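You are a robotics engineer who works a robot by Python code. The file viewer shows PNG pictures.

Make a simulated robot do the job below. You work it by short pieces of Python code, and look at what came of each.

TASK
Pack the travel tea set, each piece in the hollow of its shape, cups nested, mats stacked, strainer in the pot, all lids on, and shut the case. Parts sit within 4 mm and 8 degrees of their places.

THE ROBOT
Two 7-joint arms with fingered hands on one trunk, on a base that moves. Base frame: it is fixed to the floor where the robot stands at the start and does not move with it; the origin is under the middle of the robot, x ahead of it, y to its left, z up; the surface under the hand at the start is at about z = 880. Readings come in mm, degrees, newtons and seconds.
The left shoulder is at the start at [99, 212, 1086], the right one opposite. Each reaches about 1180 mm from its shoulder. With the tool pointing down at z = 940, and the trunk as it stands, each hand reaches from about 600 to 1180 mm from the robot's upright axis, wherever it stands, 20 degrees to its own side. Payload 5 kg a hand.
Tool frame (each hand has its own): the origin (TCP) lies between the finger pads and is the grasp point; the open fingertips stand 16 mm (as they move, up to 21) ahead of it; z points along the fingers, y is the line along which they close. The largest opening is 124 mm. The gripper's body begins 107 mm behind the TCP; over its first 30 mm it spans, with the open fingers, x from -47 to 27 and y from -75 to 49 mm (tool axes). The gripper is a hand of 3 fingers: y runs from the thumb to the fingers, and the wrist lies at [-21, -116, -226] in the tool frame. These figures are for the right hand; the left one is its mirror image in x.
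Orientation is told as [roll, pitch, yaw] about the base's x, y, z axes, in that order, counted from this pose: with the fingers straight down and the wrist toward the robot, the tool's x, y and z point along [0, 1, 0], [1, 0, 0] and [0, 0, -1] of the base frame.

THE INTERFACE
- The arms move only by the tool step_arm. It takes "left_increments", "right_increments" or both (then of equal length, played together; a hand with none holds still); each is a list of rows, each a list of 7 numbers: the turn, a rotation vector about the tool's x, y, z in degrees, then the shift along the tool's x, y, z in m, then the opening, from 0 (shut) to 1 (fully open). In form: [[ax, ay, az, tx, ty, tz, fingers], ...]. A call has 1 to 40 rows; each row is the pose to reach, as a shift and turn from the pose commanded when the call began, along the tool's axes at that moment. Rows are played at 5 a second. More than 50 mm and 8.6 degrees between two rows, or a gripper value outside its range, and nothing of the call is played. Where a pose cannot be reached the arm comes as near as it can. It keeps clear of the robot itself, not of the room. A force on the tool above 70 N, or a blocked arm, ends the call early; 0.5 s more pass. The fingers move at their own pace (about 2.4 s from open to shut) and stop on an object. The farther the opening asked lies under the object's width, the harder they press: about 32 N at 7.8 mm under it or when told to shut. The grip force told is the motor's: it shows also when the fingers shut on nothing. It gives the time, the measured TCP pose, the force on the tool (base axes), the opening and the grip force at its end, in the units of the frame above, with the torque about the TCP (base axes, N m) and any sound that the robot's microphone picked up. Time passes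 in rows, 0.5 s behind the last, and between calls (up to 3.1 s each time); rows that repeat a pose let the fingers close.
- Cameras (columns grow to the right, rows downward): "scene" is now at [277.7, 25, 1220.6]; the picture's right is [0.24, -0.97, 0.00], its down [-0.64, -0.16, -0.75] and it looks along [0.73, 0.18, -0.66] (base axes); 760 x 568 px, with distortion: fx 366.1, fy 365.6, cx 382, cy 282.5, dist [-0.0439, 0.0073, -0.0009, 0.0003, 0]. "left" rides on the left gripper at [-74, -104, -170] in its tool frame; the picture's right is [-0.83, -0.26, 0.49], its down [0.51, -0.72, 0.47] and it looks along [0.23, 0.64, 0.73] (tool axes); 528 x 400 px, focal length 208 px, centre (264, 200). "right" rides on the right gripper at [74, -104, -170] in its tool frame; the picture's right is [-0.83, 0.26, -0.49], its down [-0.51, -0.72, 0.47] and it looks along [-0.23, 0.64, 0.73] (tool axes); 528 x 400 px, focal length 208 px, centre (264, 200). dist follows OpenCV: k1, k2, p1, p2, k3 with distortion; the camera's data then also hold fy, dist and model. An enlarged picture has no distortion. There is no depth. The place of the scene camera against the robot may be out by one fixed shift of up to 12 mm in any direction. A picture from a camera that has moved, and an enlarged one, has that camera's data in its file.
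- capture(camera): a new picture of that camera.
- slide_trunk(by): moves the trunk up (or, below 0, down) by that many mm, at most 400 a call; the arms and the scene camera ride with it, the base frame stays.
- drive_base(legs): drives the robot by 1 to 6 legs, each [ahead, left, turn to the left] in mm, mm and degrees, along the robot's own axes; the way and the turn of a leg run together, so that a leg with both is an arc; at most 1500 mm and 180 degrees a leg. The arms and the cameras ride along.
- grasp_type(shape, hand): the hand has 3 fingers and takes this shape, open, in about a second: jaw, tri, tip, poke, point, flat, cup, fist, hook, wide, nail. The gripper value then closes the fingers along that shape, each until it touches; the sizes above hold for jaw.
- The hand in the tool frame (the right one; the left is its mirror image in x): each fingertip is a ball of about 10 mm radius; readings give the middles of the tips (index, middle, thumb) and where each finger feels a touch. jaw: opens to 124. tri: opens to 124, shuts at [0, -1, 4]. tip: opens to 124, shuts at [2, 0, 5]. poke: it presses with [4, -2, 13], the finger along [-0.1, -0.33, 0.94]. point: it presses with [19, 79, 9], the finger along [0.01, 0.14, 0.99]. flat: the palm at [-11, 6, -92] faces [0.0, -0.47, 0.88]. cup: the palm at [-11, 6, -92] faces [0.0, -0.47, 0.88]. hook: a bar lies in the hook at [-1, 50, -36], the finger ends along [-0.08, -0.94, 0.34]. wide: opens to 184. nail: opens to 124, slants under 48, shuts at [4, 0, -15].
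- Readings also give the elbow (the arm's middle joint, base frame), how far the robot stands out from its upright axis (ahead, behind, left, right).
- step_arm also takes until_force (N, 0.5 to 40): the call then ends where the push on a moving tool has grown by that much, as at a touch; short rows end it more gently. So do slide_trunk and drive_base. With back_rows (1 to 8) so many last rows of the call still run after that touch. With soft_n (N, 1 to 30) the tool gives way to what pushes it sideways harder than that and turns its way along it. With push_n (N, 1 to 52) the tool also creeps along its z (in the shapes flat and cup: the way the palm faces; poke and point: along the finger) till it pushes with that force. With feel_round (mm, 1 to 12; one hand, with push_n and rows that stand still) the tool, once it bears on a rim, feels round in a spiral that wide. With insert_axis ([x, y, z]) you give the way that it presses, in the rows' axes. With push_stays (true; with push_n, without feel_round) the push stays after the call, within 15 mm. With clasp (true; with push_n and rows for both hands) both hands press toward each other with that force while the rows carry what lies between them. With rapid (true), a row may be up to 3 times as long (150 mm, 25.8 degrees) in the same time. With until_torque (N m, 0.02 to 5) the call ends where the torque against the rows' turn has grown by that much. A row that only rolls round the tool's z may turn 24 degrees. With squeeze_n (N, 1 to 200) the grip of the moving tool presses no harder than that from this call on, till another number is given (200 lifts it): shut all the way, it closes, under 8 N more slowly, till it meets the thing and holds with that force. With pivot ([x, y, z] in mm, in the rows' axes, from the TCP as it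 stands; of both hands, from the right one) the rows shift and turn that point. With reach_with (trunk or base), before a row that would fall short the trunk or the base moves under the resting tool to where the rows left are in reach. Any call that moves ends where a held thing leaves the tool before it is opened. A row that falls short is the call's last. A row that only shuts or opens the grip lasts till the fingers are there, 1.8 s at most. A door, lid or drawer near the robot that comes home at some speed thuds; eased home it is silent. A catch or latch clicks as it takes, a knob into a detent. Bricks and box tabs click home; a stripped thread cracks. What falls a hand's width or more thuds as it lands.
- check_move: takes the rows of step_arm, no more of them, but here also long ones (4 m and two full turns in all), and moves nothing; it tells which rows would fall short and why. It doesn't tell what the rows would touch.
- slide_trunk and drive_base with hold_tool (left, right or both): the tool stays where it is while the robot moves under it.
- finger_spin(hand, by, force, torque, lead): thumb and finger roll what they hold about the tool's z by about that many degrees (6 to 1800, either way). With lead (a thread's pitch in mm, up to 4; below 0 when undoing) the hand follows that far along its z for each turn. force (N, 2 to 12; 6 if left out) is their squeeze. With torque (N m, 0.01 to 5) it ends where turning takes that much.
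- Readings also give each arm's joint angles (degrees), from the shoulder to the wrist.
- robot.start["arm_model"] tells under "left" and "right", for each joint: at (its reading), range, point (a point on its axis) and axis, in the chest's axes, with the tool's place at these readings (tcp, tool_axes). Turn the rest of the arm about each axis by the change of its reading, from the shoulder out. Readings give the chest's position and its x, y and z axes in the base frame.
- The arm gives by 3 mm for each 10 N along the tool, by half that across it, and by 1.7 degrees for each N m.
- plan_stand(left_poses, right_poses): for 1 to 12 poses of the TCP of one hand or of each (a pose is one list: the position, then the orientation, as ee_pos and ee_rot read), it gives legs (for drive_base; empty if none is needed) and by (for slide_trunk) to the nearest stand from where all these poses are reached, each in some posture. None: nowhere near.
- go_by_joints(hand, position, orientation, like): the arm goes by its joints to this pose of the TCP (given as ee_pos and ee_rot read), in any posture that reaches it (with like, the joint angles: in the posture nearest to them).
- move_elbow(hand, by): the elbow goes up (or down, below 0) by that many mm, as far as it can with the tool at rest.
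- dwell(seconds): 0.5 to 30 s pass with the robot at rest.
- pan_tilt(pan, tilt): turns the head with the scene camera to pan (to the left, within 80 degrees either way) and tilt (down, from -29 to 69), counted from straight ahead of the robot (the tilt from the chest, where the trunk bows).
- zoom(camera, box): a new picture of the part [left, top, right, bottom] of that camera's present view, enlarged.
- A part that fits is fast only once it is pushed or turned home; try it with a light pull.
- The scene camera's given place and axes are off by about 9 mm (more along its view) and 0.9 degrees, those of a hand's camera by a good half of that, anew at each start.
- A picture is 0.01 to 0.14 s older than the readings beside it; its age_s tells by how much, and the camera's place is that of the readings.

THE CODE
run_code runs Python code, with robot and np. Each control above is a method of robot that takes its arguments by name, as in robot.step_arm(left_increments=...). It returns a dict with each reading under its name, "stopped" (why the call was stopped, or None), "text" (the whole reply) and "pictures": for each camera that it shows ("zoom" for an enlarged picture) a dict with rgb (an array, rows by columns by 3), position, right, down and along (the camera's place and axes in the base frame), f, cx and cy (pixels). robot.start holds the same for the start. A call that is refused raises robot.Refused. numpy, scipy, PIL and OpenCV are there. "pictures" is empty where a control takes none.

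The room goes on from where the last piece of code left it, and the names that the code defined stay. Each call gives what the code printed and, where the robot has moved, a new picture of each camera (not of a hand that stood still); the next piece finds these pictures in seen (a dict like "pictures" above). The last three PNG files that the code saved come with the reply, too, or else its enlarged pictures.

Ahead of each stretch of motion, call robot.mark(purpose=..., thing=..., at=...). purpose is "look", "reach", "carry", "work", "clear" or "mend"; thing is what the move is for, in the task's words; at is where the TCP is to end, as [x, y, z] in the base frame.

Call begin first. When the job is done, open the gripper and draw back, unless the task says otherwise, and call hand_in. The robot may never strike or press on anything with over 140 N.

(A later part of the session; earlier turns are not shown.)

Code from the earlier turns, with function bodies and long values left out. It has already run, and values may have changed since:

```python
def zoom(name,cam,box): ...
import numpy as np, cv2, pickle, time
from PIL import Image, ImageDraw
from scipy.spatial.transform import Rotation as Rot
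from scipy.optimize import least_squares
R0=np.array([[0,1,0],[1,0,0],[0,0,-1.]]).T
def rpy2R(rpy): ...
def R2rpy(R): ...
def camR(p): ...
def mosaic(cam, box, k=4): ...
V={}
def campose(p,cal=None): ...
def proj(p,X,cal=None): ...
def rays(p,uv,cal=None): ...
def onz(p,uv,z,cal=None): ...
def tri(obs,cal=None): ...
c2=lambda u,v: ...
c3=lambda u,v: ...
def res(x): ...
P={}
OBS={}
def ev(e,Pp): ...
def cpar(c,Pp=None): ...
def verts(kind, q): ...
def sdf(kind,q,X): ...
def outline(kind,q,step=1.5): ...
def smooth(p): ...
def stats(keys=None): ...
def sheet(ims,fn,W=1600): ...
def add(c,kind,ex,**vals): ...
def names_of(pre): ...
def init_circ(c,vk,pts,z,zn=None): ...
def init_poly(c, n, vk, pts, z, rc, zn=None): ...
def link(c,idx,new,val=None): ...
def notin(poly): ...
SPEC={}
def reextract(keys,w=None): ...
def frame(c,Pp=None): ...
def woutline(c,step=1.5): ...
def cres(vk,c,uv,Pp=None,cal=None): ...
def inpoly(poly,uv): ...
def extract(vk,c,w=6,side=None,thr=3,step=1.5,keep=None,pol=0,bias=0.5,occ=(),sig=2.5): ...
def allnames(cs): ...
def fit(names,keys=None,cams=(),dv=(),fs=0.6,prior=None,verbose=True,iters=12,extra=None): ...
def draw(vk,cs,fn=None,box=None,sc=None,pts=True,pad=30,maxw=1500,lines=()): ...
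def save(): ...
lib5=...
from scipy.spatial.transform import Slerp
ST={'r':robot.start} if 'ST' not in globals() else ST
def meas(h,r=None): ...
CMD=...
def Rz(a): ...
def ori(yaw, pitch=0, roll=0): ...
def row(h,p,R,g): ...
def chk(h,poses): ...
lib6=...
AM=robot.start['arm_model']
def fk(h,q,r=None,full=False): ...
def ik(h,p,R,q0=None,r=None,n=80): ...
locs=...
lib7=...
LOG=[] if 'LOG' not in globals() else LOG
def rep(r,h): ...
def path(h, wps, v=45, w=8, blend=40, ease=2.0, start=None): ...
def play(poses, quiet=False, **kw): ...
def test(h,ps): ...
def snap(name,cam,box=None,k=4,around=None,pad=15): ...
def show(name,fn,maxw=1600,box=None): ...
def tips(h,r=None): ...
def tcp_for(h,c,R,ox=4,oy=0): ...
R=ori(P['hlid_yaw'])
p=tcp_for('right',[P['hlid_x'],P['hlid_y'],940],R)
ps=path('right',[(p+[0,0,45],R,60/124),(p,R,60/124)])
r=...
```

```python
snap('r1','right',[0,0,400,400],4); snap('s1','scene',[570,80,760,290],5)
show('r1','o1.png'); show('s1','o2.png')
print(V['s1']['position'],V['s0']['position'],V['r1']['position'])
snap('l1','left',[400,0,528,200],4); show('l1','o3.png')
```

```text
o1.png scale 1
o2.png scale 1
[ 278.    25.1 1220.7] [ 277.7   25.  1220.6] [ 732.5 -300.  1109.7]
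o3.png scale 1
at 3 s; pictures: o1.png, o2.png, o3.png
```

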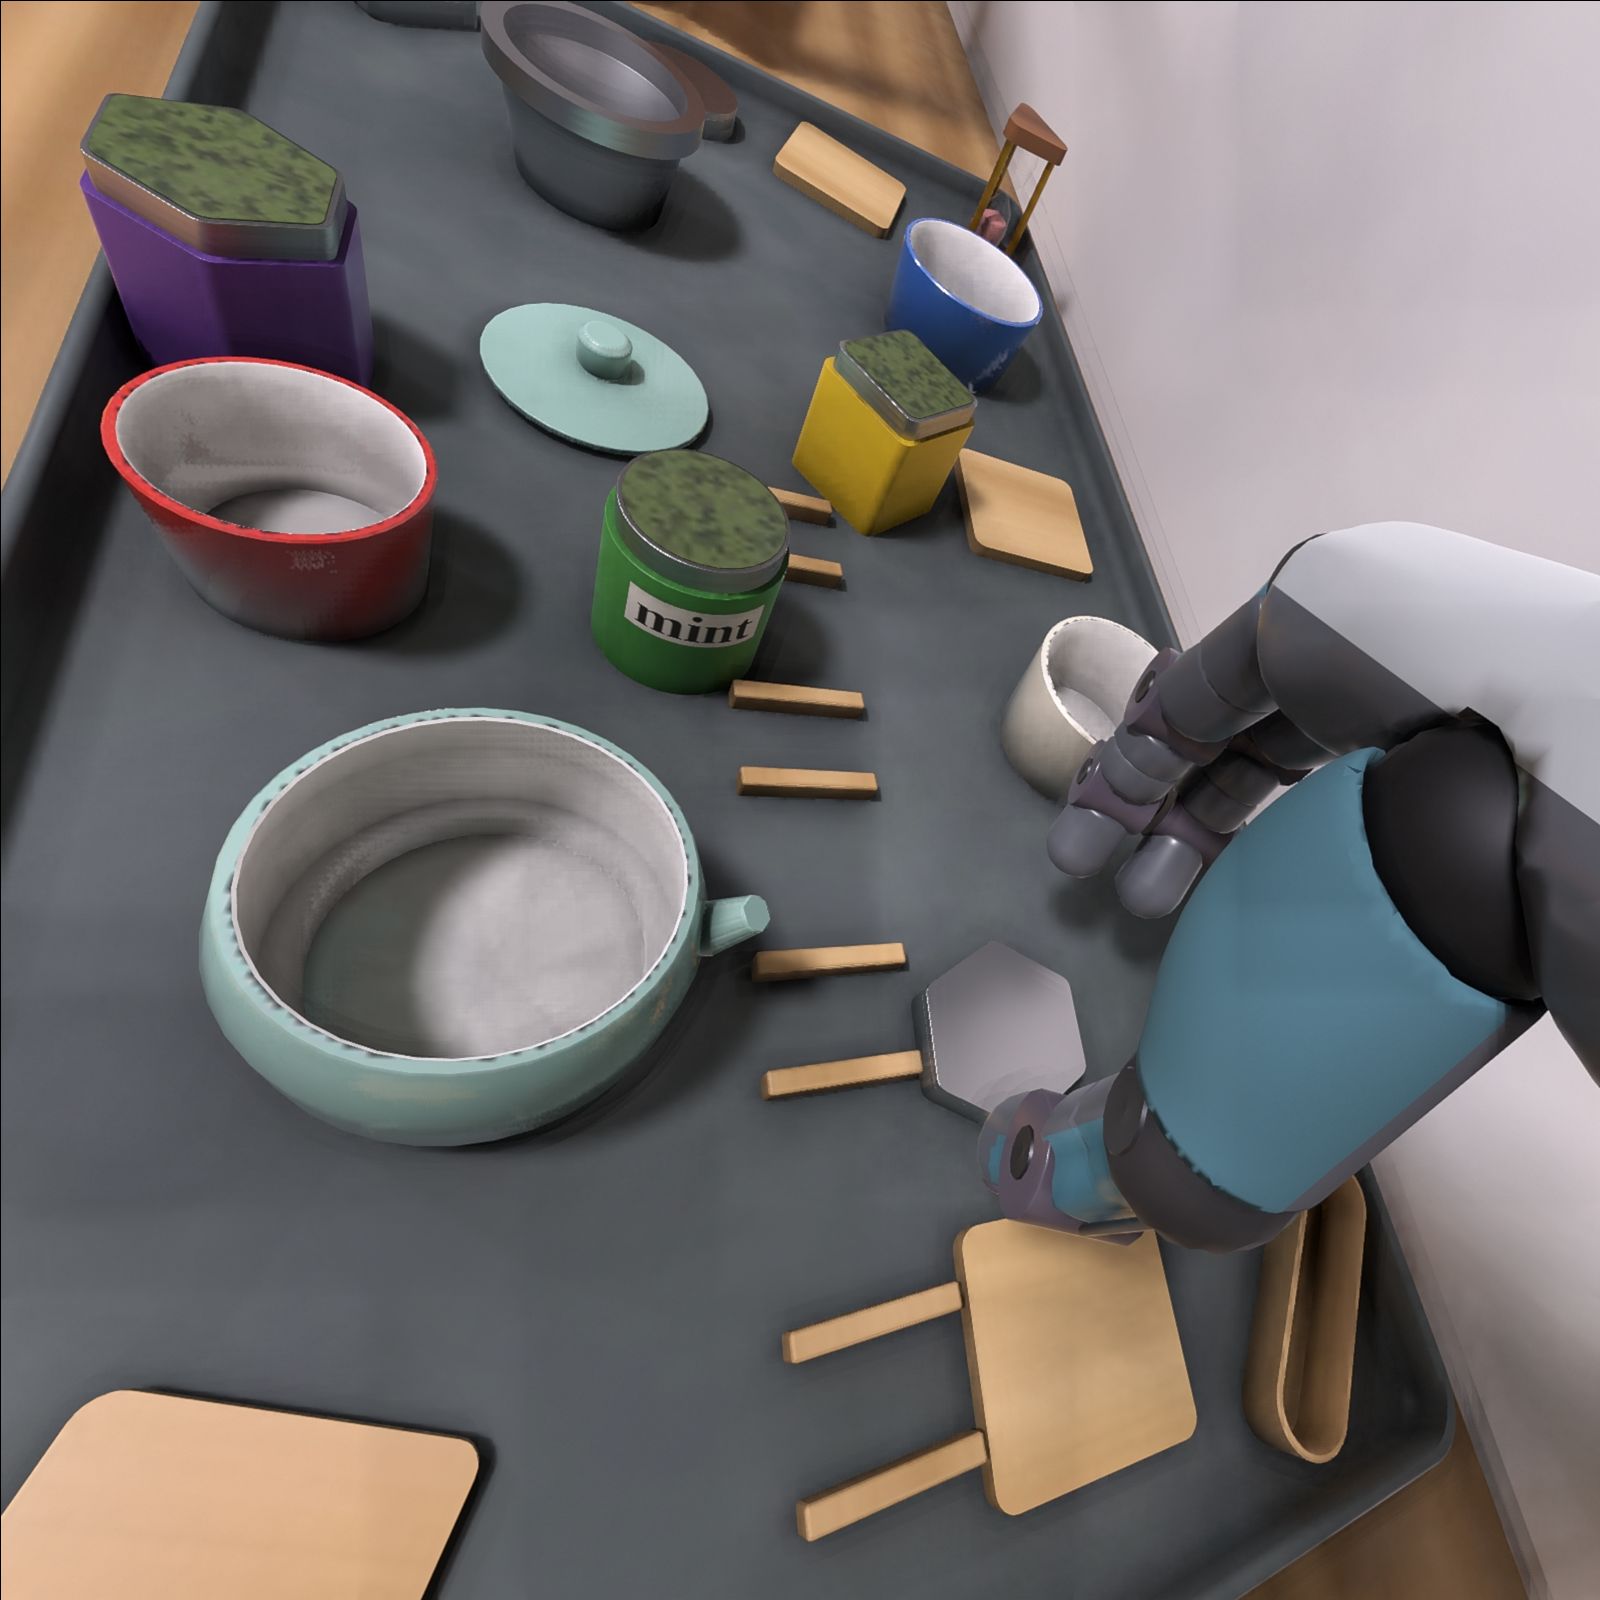

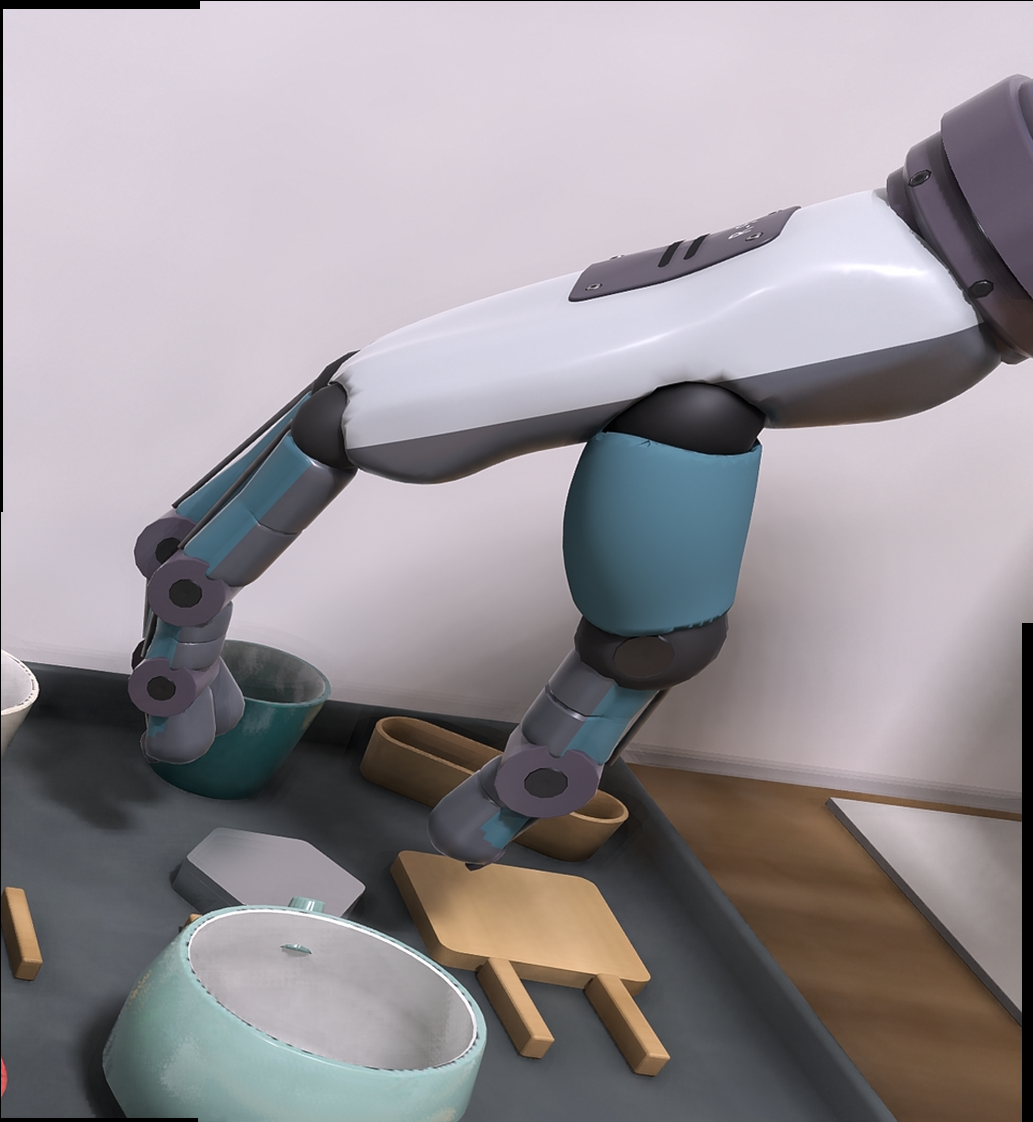

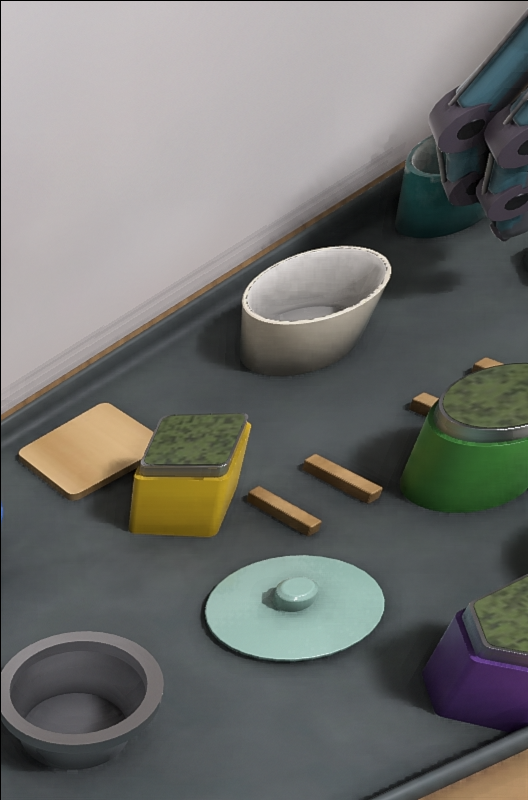

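```python
V['r1']['mask']=[[(1600,560),(1400,510),(1300,535),(1150,650),(1040,840),(1110,920),(1160,930),(1130,1060),(1020,1080),(970,1150),(995,1230),(1250,1265),(1600,1090)]]
draw('r1',['hlid','m3','m2','plid','poti','redi','sc','m4','m1','gtin','ptin','ytin','bluei','str','hg'],'o1.png',box=[0,0,1600,1600],sc=1,pts=False)
def rect_tool(vk,h,x,rd,yr=(-190,110),zr=(-270,30),s=4):
    p,R=meas(h,rd); yy,zz=np.meshgrid(np.arange(yr[0],yr[1],1/s),np.arange(zr[0],zr[1],1/s))
    X=np.c_[np.full(yy.size,x),yy.ravel(),zz.ravel()]@R.T+p
    u=proj(V[vk],X)-0.5
    im=cv2.remap(V[vk]['rgb'],u[:,0].reshape(yy.shape).astype(np.float32),u[:,1].reshape(yy.shape).astype(np.float32),cv2.INTER_CUBIC).copy()
    for y in range(yr[0]//20*20,yr[1],20):
        cv2.line(im,(int((y-yr[0])*s),0),(int((y-yr[0])*s),im.shape[0]),(0,160,0),1); cv2.putText(im,str(y),(int((y-yr[0])*s)+2,14),0,0.5,(255,255,0),1)
    for z in range(zr[0]//20*20,zr[1],20):
        cv2.line(im,(0,int((z-zr[0])*s)),(im.shape[1],int((z-zr[0])*s)),(0,160,0),1); cv2.putText(im,str(z),(2,int((z-zr[0])*s)-2),0,0.5,(255,255,0),1)
    for t in rd[h+'_fingertips']: cv2.circle(im,(int((t[1]-yr[0])*s),int((t[2]-zr[0])*s)),10*s,(255,0,0),1)
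    return im
Image.fromarray(rect_tool('s1','right',4,ST['r'])).save('o2.png')
```

```text
at 3 s; pictures: o1.png, o2.png
```

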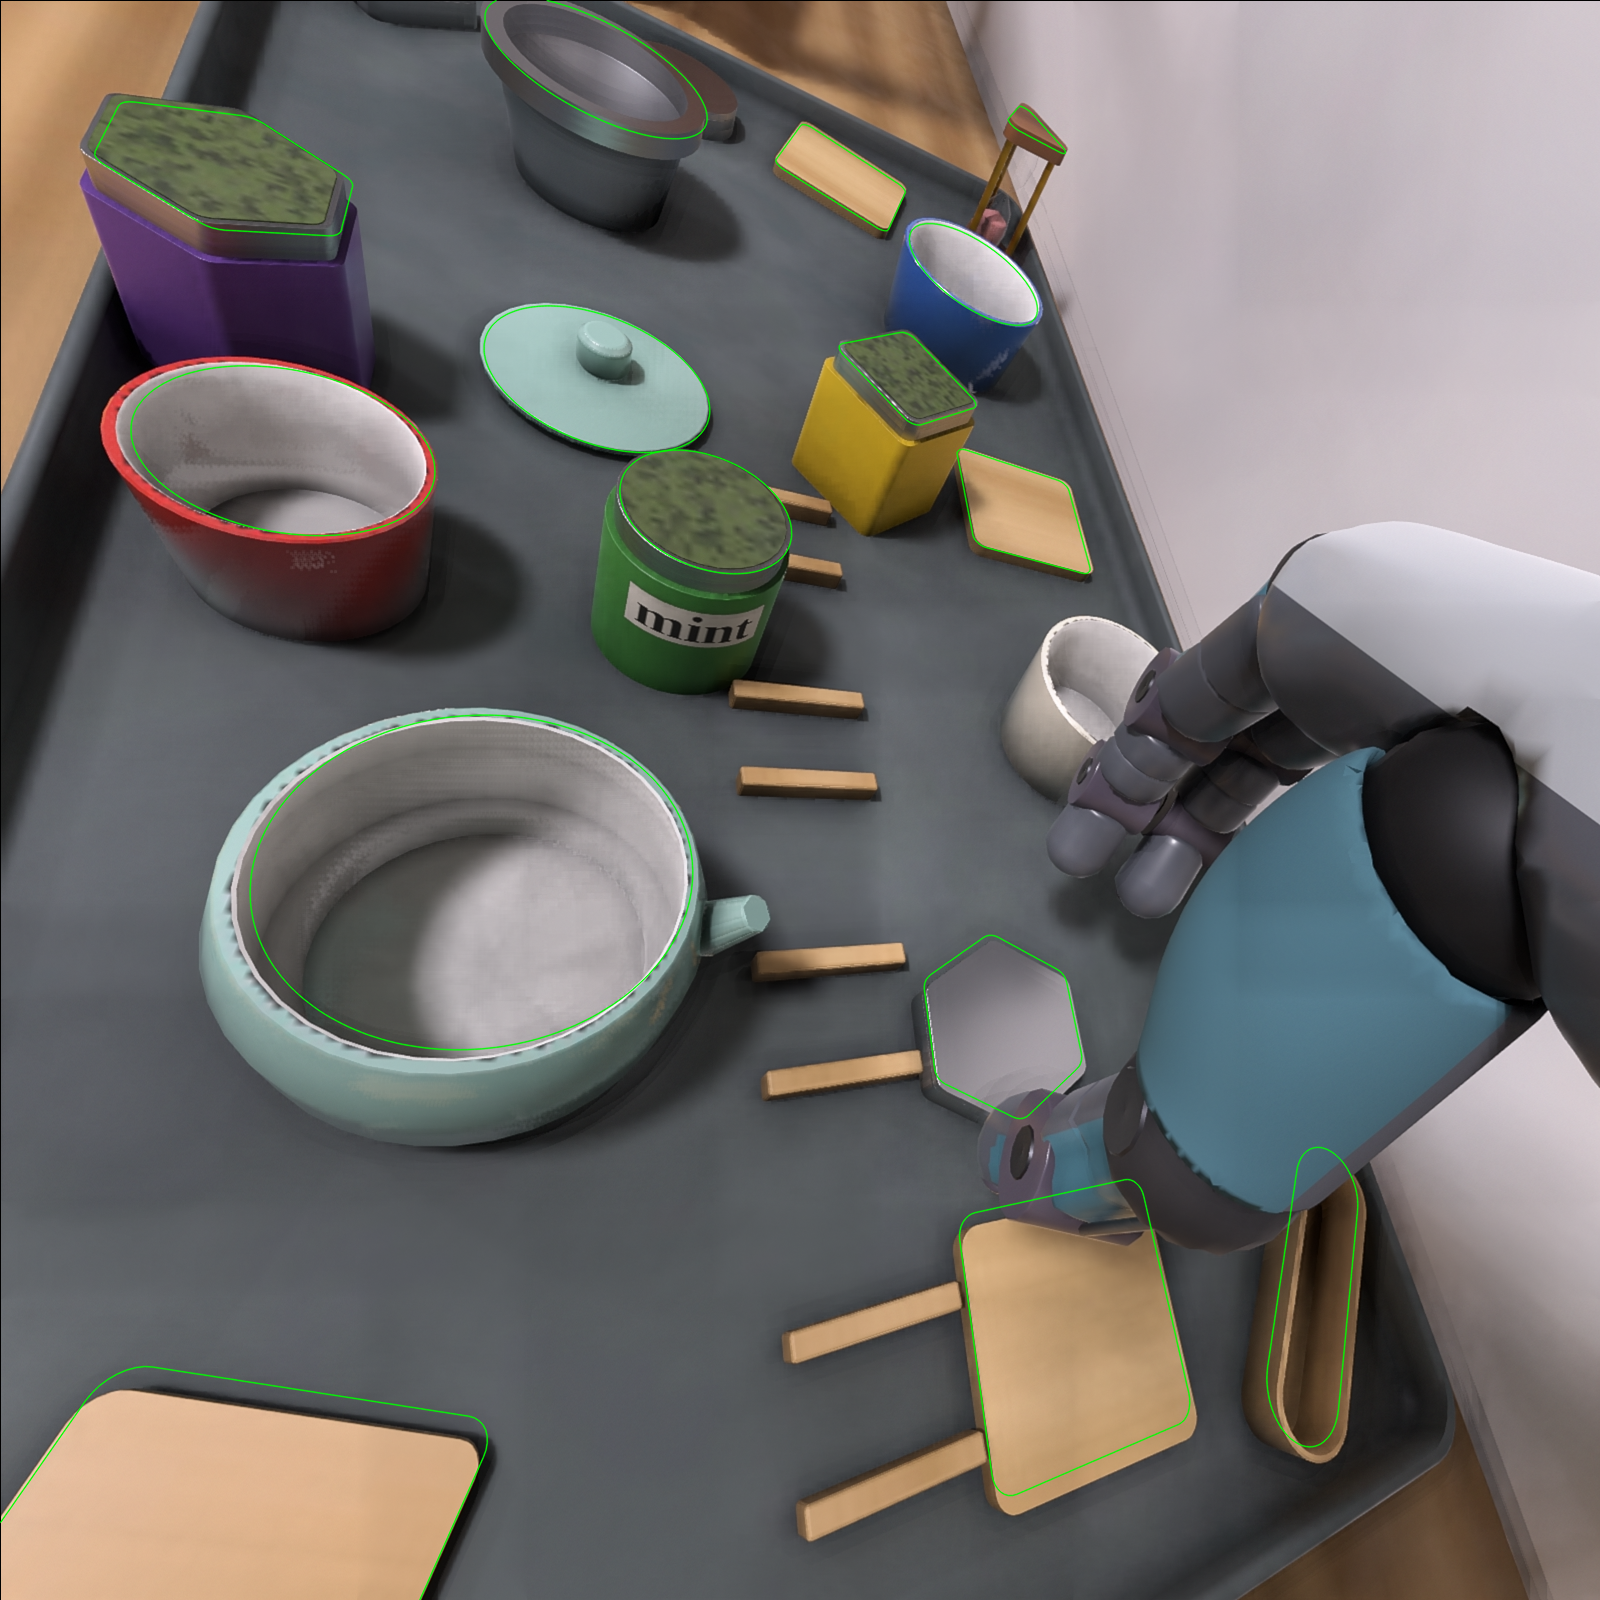

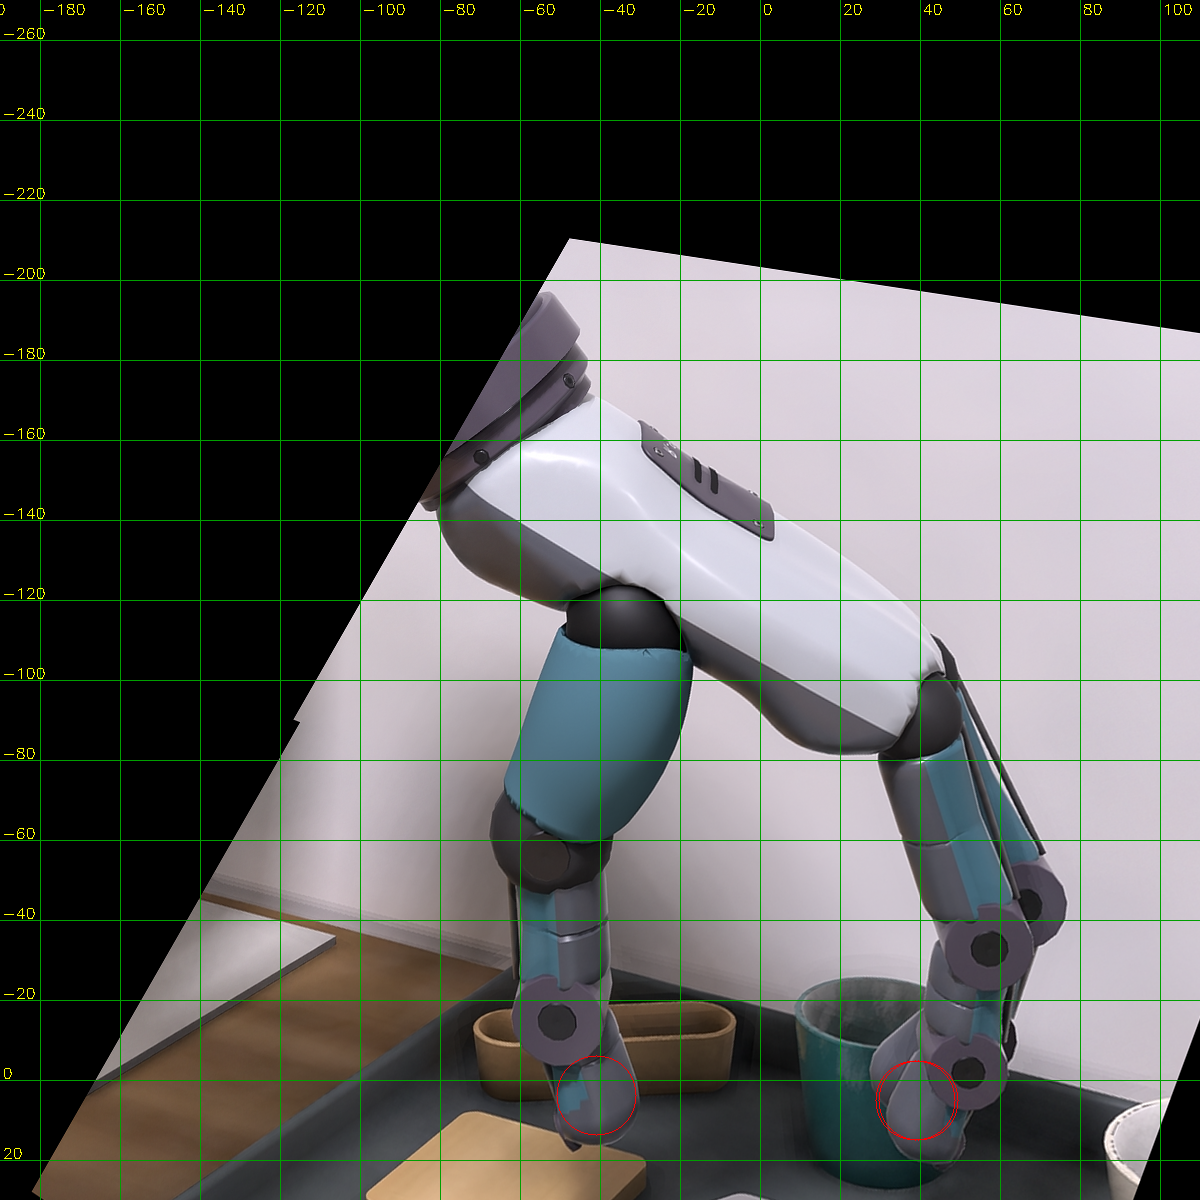

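```python
SPEC[('s0','poti')]=dict(pol=-1); SPEC[('r0','poti')]=dict(pol=-1)
for v in 'sr': SPEC.pop((v+'0','pot'),None); OBS.pop((v+'0','pot'),None)
new={('r1',c):{} for c in ['hlid','m3','m2','plid','sc','m4','m1','str','stri','hg']}
new[('r1','poti')]=dict(pol=-1); new[('r1','redi')]=dict(pol=-1); new[('r1','bluei')]=dict(pol=-1)
SPEC.update(new)
# first pull the view onto the model with a free pose
pp={'knob':((752.68,-14.72,902.92),(605,340))}
corr=[(onz(V['r1'],[(1010,1496)],P['mat_z'])[0],(1015,1514)),(onz(V['r1'],[(145,1367)],P['mat_z'])[0],(122,1390)),(onz(V['r1'],[(990,936)],P['lid_z'])[0],(992,941)),
      (onz(V['r1'],[(123,102)],P['tin_z'])[0],(110,94)),(onz(V['r1'],[(805,123)],P['mat_z'])[0],(806,121)),(onz(V['r1'],[(1091,571)],P['mat_z'])[0],(1091,573)),(onz(V['r1'],[(1312,1447)],P['sc_z'])[0],(1321,1462))]
def pull(vk,corr):
    def f(d):
        V[vk]['dv']=d; return np.r_[np.concatenate([proj(V[vk],X)[0]-u for X,u in corr]),d/10]
    s=least_squares(f,np.zeros(6)); V[vk]['dv']=s.x; print(s.x,np.abs(s.fun).max())
pull('r1',corr); V['r1']['dvs']=np.array([10,10,10,2,2,2.])
for w in (6,3): reextract(new,w); fit([],new,dv=['r1'])
stats(new)
del V['r1']['dvs']
def free(keys): return [n for n in allnames({k[1] for k in keys if k in OBS}) if n not in('cup_w',)]
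for it in range(2):
    fit(free(OBS),cams=('scene','left','right'),dv=['r1','r0','l0'],verbose=it==1); reextract(SPEC,3)
stats(new)
```

```text
[-1.36 -0.06  3.6   0.21  0.12  0.04] 2.0971014963353127
dv r1 [-0.82 -0.73  4.03  0.06 -0.06  0.04]
dv r1 [-0.79 -0.73  4.05  0.06 -0.06  0.04]
('r1', 'hlid') 77 med -0.24 mad 0.26 | ('r1', 'm3') 106 med -0.14 mad 0.14 | ('r1', 'm2') 148 med 0.19 mad 0.19 | ('r1', 'plid') 143 med 0.00 mad 0.20 | ('r1', 'sc') 89 med -0.49 mad 0.49 | ('r1', 'm4') 57 med -0.22 mad 0.34 | ('r1', 'm1') 148 med 0.28 mad 0.28 | ('r1', 'str') 93 med 0.05 mad 0.14 | ('r1', 'stri') 92 med 0.10 mad 0.12 | ('r1', 'hg') 69 med 0.01 mad 0.07 | ('r1', 'poti') 135 med -0.28 mad 1.23 | ('r1', 'redi') 99 med -0.13 mad 0.19 | ('r1', 'bluei') 114 med 0.45 mad 0.54 | 
str_x=752.11(0.67)  str_y=98.85(0.57)  str_z=932.52(2.08)  stri_r=29.03(0.06)  Hg_x=667.64(1.84)  Hg_y=578.62(1.27)  foam_z=909.18(2.10)  Hg_r=23.98(0.10)  Hcup_x=739.15(1.50)  Hcup_y=449.85(1.00)  Hcup_r=32.97(0.09)  m3_x=859.52(0.96)  m3_y=-329.23(0.80)  mat_z=893.55(2.10)  mat_a=29.04(0.06)  m3_yaw=87.94(0.22)  mat_rc=5.22(0.16)  plid_x=755.05(0.55)  plid_y=-17.57(0.55)  plid_z=892.58(2.10)  plid_r=33.96(0.07)  blue_x=901.96(0.69)  blue_y=77.04(0.58)  cup_z=927.57(2.08)  blue_r=33.92(0.08)  m2_x=918.86(0.60)  m2_y=-31.38(0.59)  m2_yaw=86.96(0.25)  ytin_x=846.49(0.56)  ytin_y=-33.76(0.52)  tin_z=939.42(2.07)  ytin_a=19.25(0.07)  ytin_yaw=37.52(0.40)  ytin_rc=4.27(0.49)  red_x=690.83(0.59)  red_y=-114.48(0.66)  red_r=26.92(0.05)  str_r=35.45(0.07)  C_x=694.10(1.52)  C_y=459.05(1.06)  C_z=931.45(2.09)  C_hx=96.79(0.20)  C_hy=146.82(0.33)  C_yaw=-11.54(0.17)  rlid_x=789.08(0.87)  rlid_y=195.47(0.63)  lid_z=899.51(2.10)  rlid_r=23.60(0.06)  hlid_x=853.35(0.80)  hlid_y=-253.87(0.70)  hlid_a=23.21(0.07)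  hlid_yaw=57.45(0.42)  hlid_rc=4.62(1.09)  sc_x=932.82(1.04)  sc_y=-339.91(0.88)  sc_z=905.27(2.10)  sc_hx=39.20(0.13)  sc_hy=12.37(0.07)  sc_yaw=51.87(0.26)  Hp_x=642.47(1.52)  Hp_y=455.35(1.10)  Hp_a=23.47(0.07)  Hp_yaw=48.48(0.49)  Hp_rc=4.49(1.23)  teal_x=935.81(0.84)  teal_y=-254.70(0.78)  teal_r=23.39(0.07)  pot_x=732.19(0.73)  pot_y=-220.69(0.69)  pot_z=936.66(2.08)  poti_r=33.99(0.07)  Hm_x=720.72(1.26)  Hm_y=359.80(0.88)  Hm_a=29.90(0.09)  Hm_yaw=78.46(0.29)  Hm_rc=4.96(0.63)  m1_x=865.68(0.87)  m1_y=187.07(0.63)  m1_yaw=69.67(0.25)  ptin_x=673.50(0.58)  ptin_y=-40.76(0.66)  ptin_a=20.67(0.07)  ptin_yaw=-1.30(0.45)  ptin_rc=4.06(1.23)  slid_x=682.01(0.86)  slid_y=186.29(0.73)  slid_a=21.65(0.06)  slid_yaw=41.62(0.26)  slid_rc=4.21(0.37)  hg_x=944.75(0.90)  hg_y=180.98(0.70)  hg_z=955.31(2.07)  hg_a=11.92(0.07)  hg_yaw=32.21(0.47)  hg_rc=5.04(0.21)  Hpot_x=757.94(1.74)  Hpot_y=541.83(1.14)  Hpot_r=41.44(0.12)  Hy_x=655.28(1.68)  Hy_y=518.02(1.18)  Hy_a=21.96(0.10)  Hy_yaw=78.52(0.47)  Hy_rc=4.01(0.71)  Hs_x=622.62(1.25)  Hs_y=348.26(0.99)  Hs_hx=40.11(0.16)  Hs_hy=13.20(0.08)  Hs_yaw=-11.50(0.24)  gtin_x=775.12(0.61)  gtin_y=-119.54(0.57)  gtin_r=21.23(0.14)  m4_x=697.56(0.97)  m4_y=-326.72(0.85)  m4_yaw=64.89(0.19)  grey_x=907.63(0.67)  grey_y=-149.99(0.65)  grey_r=30.26(0.12)  Hh_x=630.83(1.37)  Hh_y=398.54(1.04)  Hh_a=13.00(0.06)  Hh_yaw=48.41(0.38)  Hh_rc=5.09(0.19)
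scene [ 11.7  -12.66  -0.83  -0.01   0.69  -0.68] [1.53 1.69 1.52 0.02 0.12 0.11]
left [ 1.91 -3.87 -0.16 -0.29 -0.4   0.15] [1.53 1.25 1.72 0.1  0.09 0.13]
right [ 0.99 -1.2   6.24 -0.13  0.25  0.58] [1.23 1.17 1.55 0.09 0.09 0.12]
dv r1 [-0.11 -0.02  0.21  0.01 -0.05  0.02]
dv r0 [ 0.12  0.01 -0.14 -0.01  0.05 -0.01]
dv l0 [ 0.02 -0.04 -0.   -0.01 -0.01  0.  ]
('r1', 'hlid') 77 med -0.06 mad 0.21 | ('r1', 'm3') 106 med -0.01 mad 0.05 | ('r1', 'm2') 148 med 0.14 mad 0.15 | ('r1', 'plid') 142 med 0.04 mad 0.16 | ('r1', 'sc') 87 med -0.18 mad 0.23 | ('r1', 'm4') 58 med -0.07 mad 0.09 | ('r1', 'm1') 148 med 0.15 mad 0.16 | ('r1', 'str') 91 med -0.00 mad 0.13 | ('r1', 'stri') 93 med 0.04 mad 0.09 | ('r1', 'hg') 69 med -0.07 mad 0.10 | ('r1', 'poti') 136 med -0.07 mad 0.15 | ('r1', 'redi') 98 med -0.01 mad 0.14 | ('r1', 'bluei') 113 med 0.36 mad 0.36 |
at 3 s; pictures: none, as the robot has not moved
```

```python
def drawtips(vk,h,rd=None,sc=3,pad=70,idx=(0,1,2)):
    T=tips(h,rd); R,t=campose(V[vk]); L=[]
    for c in T[list(idx)]:
        d=(c-t)/np.linalg.norm(c-t); a=np.cross(d,[0,0,1]); a/=np.linalg.norm(a); b=np.cross(d,a); an=np.linspace(0,2*np.pi,40)
        L.append(c+10*(np.outer(np.cos(an),a)+np.outer(np.sin(an),b)))
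    u=proj(V[vk],np.concatenate(L)); H,W=V[vk]['rgb'].shape[:2]
    return draw(vk,[],box=[max(0,u[:,0].min()-pad),max(0,u[:,1].min()-pad),min(W,u[:,0].max()+pad),min(H,u[:,1].max()+pad)],sc=sc,lines=L)
sheet([drawtips('r1','right',sc=2),drawtips('s1','right',sc=2)],'o1.png',W=2000)
sheet([drawtips('r0','right',robot.start,sc=1.5,idx=(0,1)),drawtips('r0','right',robot.start,sc=1.5,idx=(2,)),drawtips('l0','left',robot.start,sc=1.5,idx=(0,1)),drawtips('l0','left',robot.start,sc=1.5,idx=(2,))],'o2.png',W=2000)
```

```text
at 3 s; pictures: o1.png, o2.png
```

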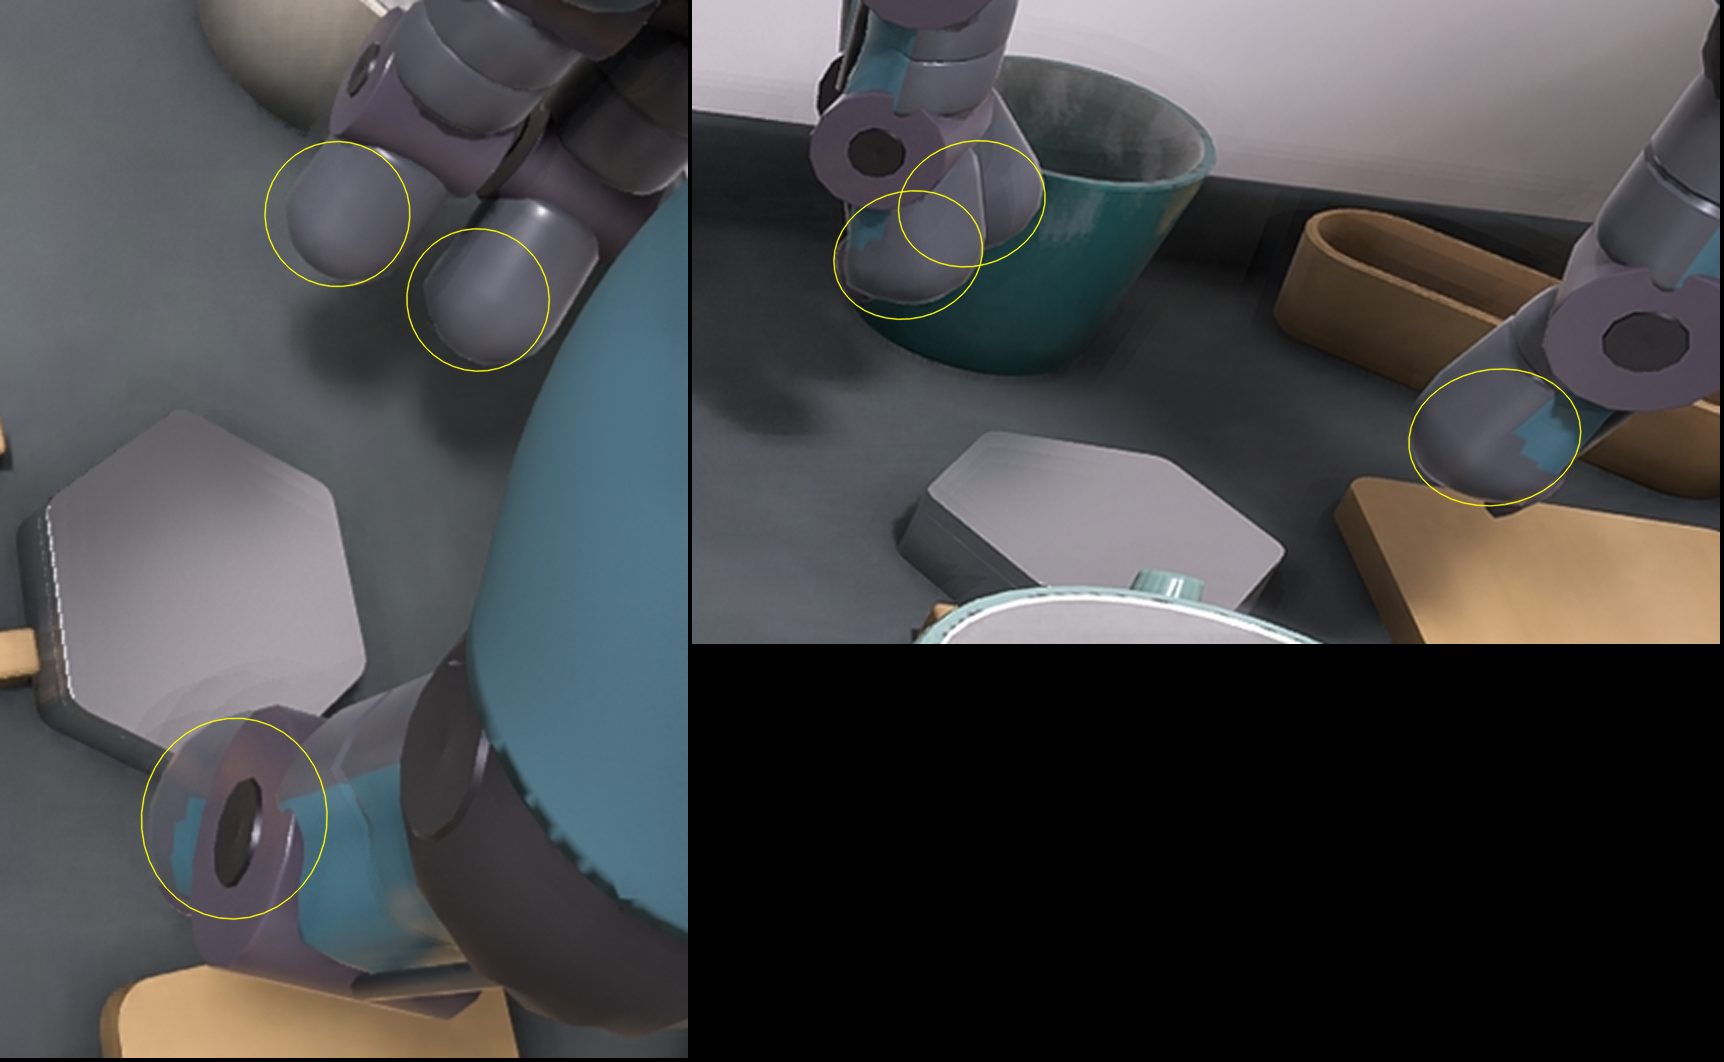

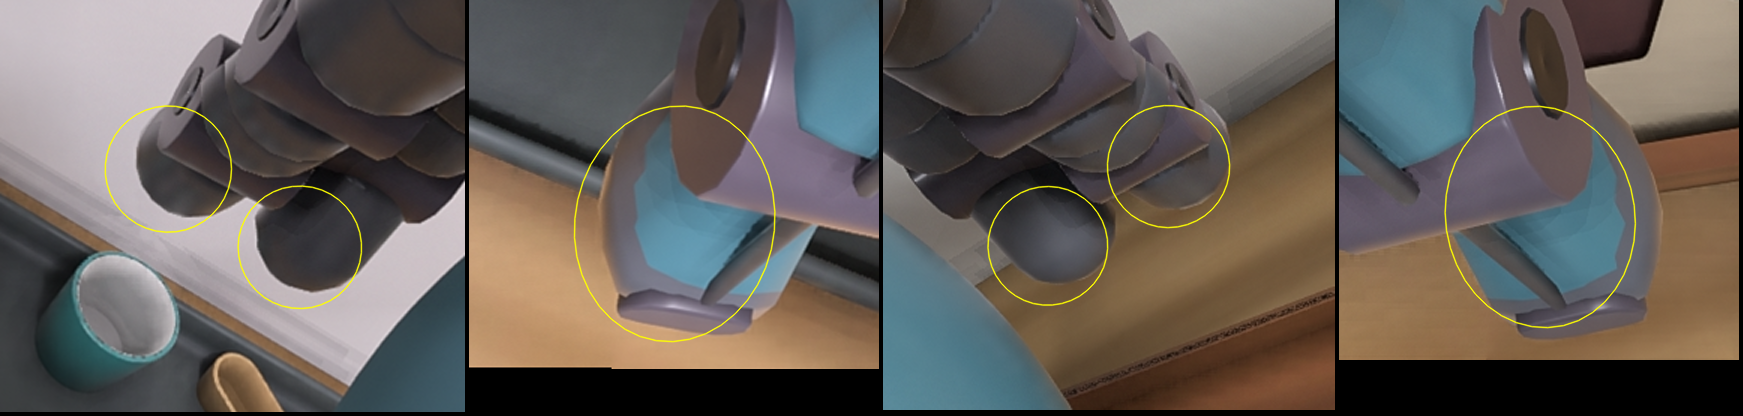

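```python
lib8 = r'''
def rebase(h):
    p,R=meas(h); CMD[h][0]=p; CMD[h][1]=R
def down(h,p,R,g,zfast,zend,fast=5,slow=1.0,xy_by=None):
    # from the present pose to xy of p, sinking: quick to zfast, then slowly to zend
    p0,Rc,_=CMD[h]; zs=[]; z=p0[2]
    while z>zfast+1e-6: z=max(zfast,z-min(fast,max(slow,(z-zfast)*0.6+slow*0.6))); zs.append(z)
    n=xy_by or max(1,min(len(zs),3))
    while z>zend+1e-6: z=max(zend,z-slow); zs.append(z)
    sl=Slerp([0,1],Rot.from_matrix([Rc,R])); out=[]
    for i,z in enumerate(zs):
        f=min(1,(i+1)/n); out.append((np.r_[p0[:2]+(np.array(p[:2])-p0[:2])*f,z],sl(f).as_matrix(),g))
    return out
'''
open('lib8.py','w').write(lib8); exec(lib8)
save(); rebase('right')
R=ori(P['hlid_yaw']); p=tcp_for('right',[P['hlid_x'],P['hlid_y'],900],R,ox=3.2,oy=-1)
ps=down('right',p,R,60/124,907,896,slow=1.0); print(len(ps),p)
robot.mark(purpose='reach',thing='hexagonal tin lid',at=list(p))
r=play({'right':ps},until_force=2.5)
```

```text
19 [ 851.19 -251.31  900.  ]
t=4.6 stop=stopped in row 7 (right hand): the force on the tool changed by as much as was asked; the commanded pose now lies on the row's line, as far along as the tool got | right pos [ 848.6 -251.6  914. ] rot [ 0.  -0.2 57.2] F [ 0.8 -0.7  1.2] T [ 0.04 -0.06  0.  ] w 59.8 gf 0.0
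    right_fingertips: [[8.8, 39.5, 5.1], [-16.2, 40.2, 5.5], [-0.2, -41.0, 3.8]]
    right_touch: [-, [-9.5, 38.5, 16.6], -]
    right joints allow a turn about the tool's z of: [210.0, -140.0]
    stopped in row 7 (right hand): the force on the tool changed by as much as was asked; the commanded pose now lies on the row's line, as far along as the tool got
    off cmd [0. 0. 0.] [ 0.17 -0.11 -0.25]
at 5 s; pictures: scene, right
```

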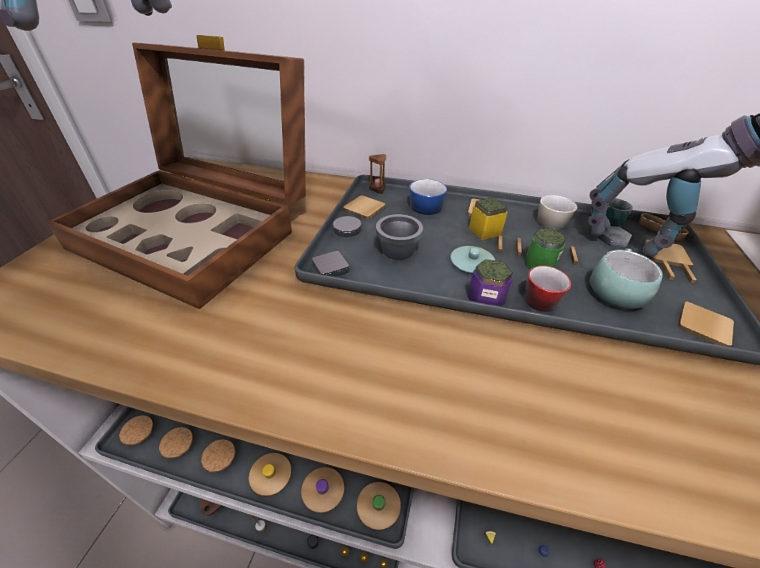

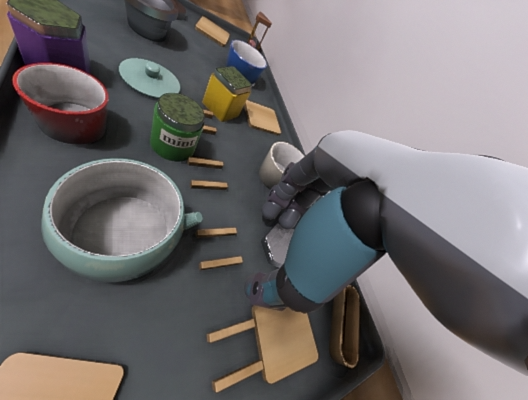

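```python
print(r['text'])
snap('r2','right',[130,130,400,400],4); snap('s2','scene',[570,170,720,290],6)
show('r2','o1.png'); show('s2','o2.png')
print(tips('right')); print([row('right',*a) for a in ps[:1]], ps[0],ps[5])
```

```text
time: 4.6
left_ee_pos: [613.4, 362.7, 1208.1]
left_ee_rot: [0.0, -0.1, 0.1]
left_ft_force: [0.2, 0.2, 0.6]
left_wrist_torque: [0.0, -0.03, -0.01]
left_gripper_width: 123.9
left_grasp_force: 0.0
left_shape: jaw
left_fingertips: [[-9.0, 71.2, 4.5], [16.5, 71.7, 5.6], [-0.4, -71.5, 2.4]]
left_joint angles: [120.3, 61.3, -31.3, 114.9, 79.6, -115.1, 41.2]
left_elbow: [349.6, 620.4, 1091.5]
right_ee_pos: [848.6, -251.6, 914.0]
right_ee_rot: [0.0, -0.2, 57.2]
right_ft_force: [0.8, -0.7, 1.2]
right_wrist_torque: [0.04, -0.06, 0.0]
right_gripper_width: 59.8
right_grasp_force: 0.0
right_shape: jaw
right_fingertips: [[8.8, 39.5, 5.1], [-16.2, 40.2, 5.5], [-0.2, -41.0, 3.8]]
right_touch: [-, [-9.5, 38.5, 16.6], -]
right_joint angles: [105.8, 47.3, -51.6, 86.1, 89.4, -77.6, -24.9]
right_elbow: [429.7, -545.6, 988.3]
right joints allow a turn about the tool's z of: [210.0, -140.0]
trunk travel left (down, up): [-275.0, 288.0]
robot x, y, heading: [-0.3, 1.5, -0.1]
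stands out: [917.0, 297.0, 718.0, 639.0]
chest position: [81.8, 0.6, 1097.8]
chest axes: [[0.8076, -0.0001, -0.5897], [0.0, 1.0, -0.0001], [0.5897, 0.0, 0.8076]]
head pan, tilt: [14.1, 41.1]
stopped in row 7 (right hand): the force on the tool changed by as much as was asked; the commanded pose now lies on the row's line, as far along as the tool got
o1.png scale 1
o2.png scale 1
[[ 862.61 -213.62  909.04]
 [ 884.   -226.57  908.64]
 [ 826.57 -286.16  910.06]]
[[np.float64(-0.0002036972032387362), np.float64(-0.06666645920376342), np.float64(-0.23341974163084), np.float64(-0.0020340054704426885), np.float64(0.0018874143714523726), np.float64(-0.02089999999999998), 0.4838709677419355]] (array([ 851.33, -251.1 ,  934.9 ]), array([[-0.85,  0.53,  0.  ],
       [ 0.53,  0.85, -0.  ],
       [-0.  ,  0.  , -1.  ]]), 0.4838709677419355) (array([ 851.19, -251.31,  909.9 ]), array([[-0.84,  0.54,  0.  ],
       [ 0.54,  0.84, -0.  ],
       [-0.  , -0.  , -1.  ]]), 0.4838709677419355)
at 5 s; pictures: o1.png, o2.png
```

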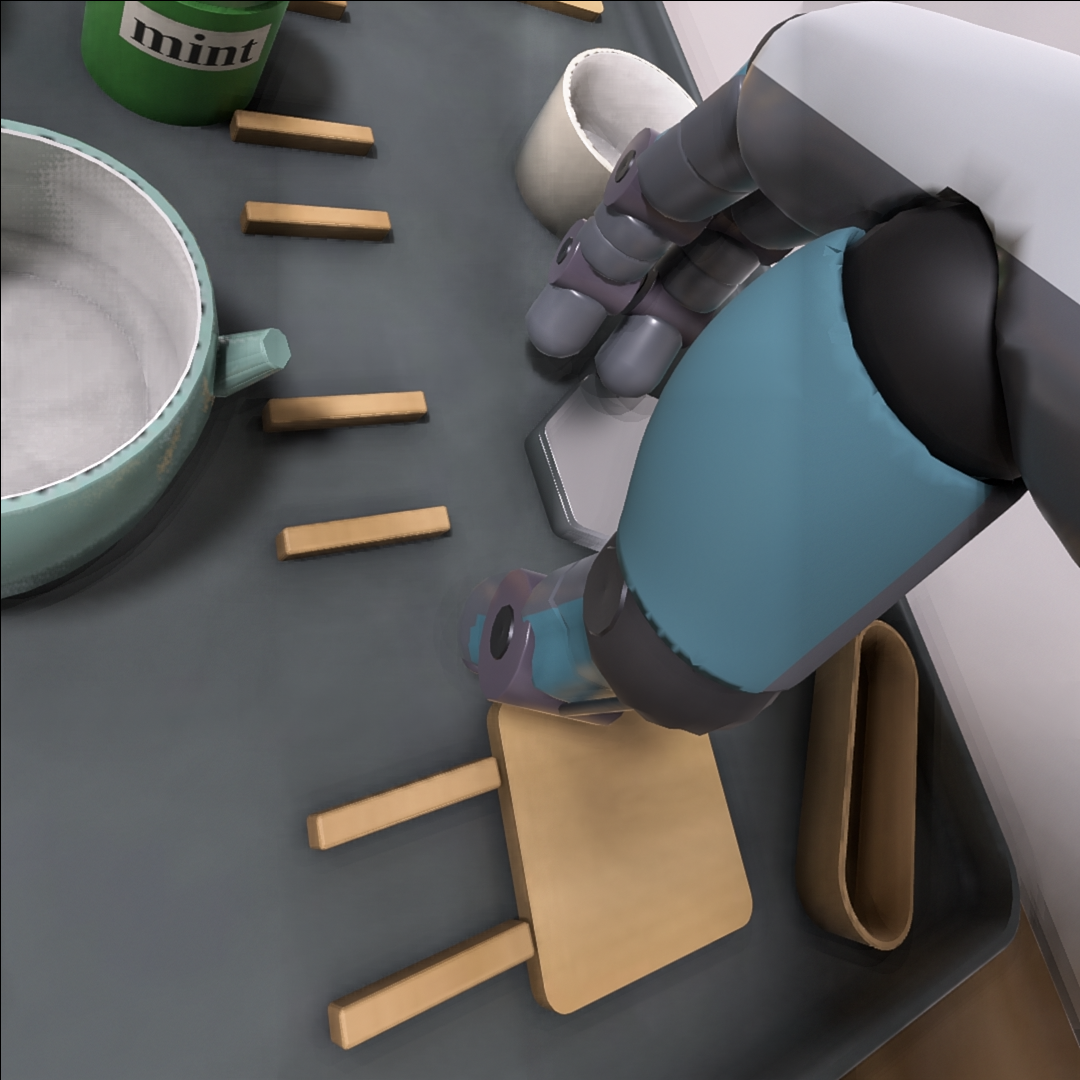

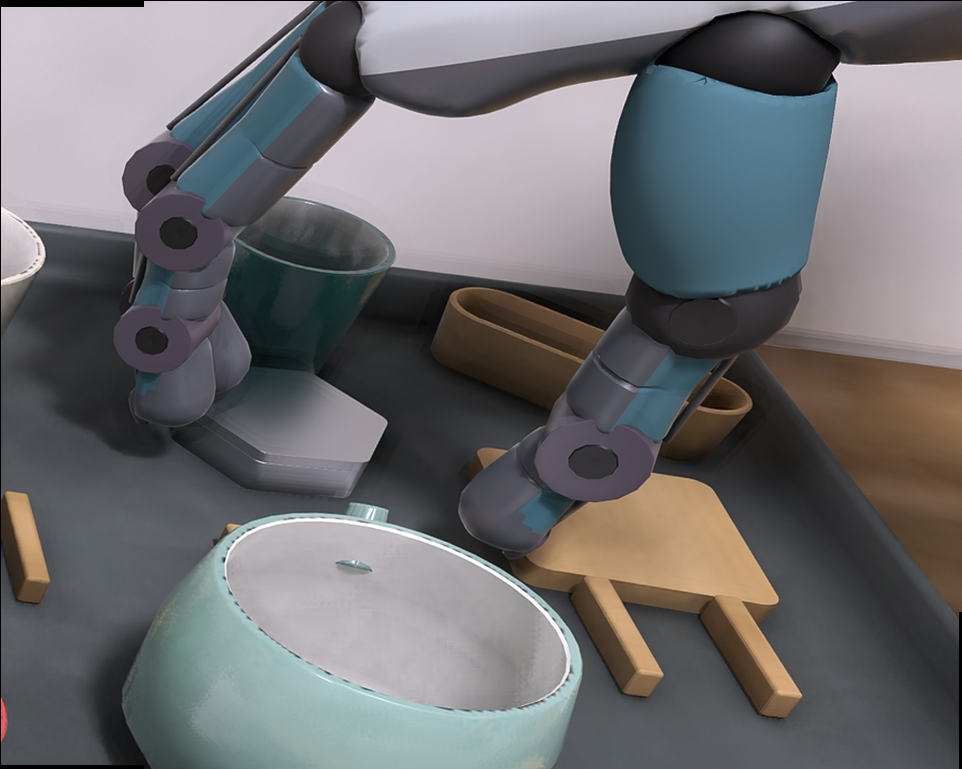

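```python
V['r2']['mask']=[[(1080,60),(880,0),(780,20),(640,120),(520,310),(545,365),(595,375),(620,405),(655,400),(612,540),(500,565),(450,620),(485,705),(700,745),(1080,480)]]
print(onz(V['s2'],[(250,366),(312,372),(387,421),(363,461),(263,458),(205,415)],P['lid_z']))
print(onz(V['r2'],[(584,377),(541,431),(572,522)],P['lid_z']))
print(onz(V['s2'],[(245,488),(345,497),(172,437)],P['lid_z']-11.7))
print(onz(V['r2'],[(526,441),(553,530)],P['lid_z']-11.7))
sheet([draw('r2',['hlid','m3','sc','poti'],box=[0,0,1080,1080],sc=0.8,pts=False),draw('s2',['hlid','m3','sc','teali'],box=[0,100,800,700],sc=1.2,pts=False)],'o1.png',W=2000)
Image.fromarray(cv2.resize(V['s2']['rgb'][300:540,100:450],None,fx=4,fy=4,interpolation=cv2.INTER_CUBIC)).save('o2.png')
```

```text
[[ 906.43 -245.21  899.51]
 [ 907.77 -261.86  899.51]
 [ 885.77 -276.05  899.51]
 [ 862.52 -264.39  899.51]
 [ 856.77 -238.22  899.51]
 [ 875.36 -227.26  899.51]]
[[ 877.1  -223.66  899.51]
 [ 857.87 -238.53  899.51]
 [ 860.23 -263.29  899.51]]
[[ 859.68 -239.    887.81]
 [ 862.41 -264.87  887.81]
 [ 881.33 -224.32  887.81]]
[[ 860.12 -237.43  887.81]
 [ 861.72 -262.56  887.81]]
at 5 s; pictures: o1.png, o2.png
```

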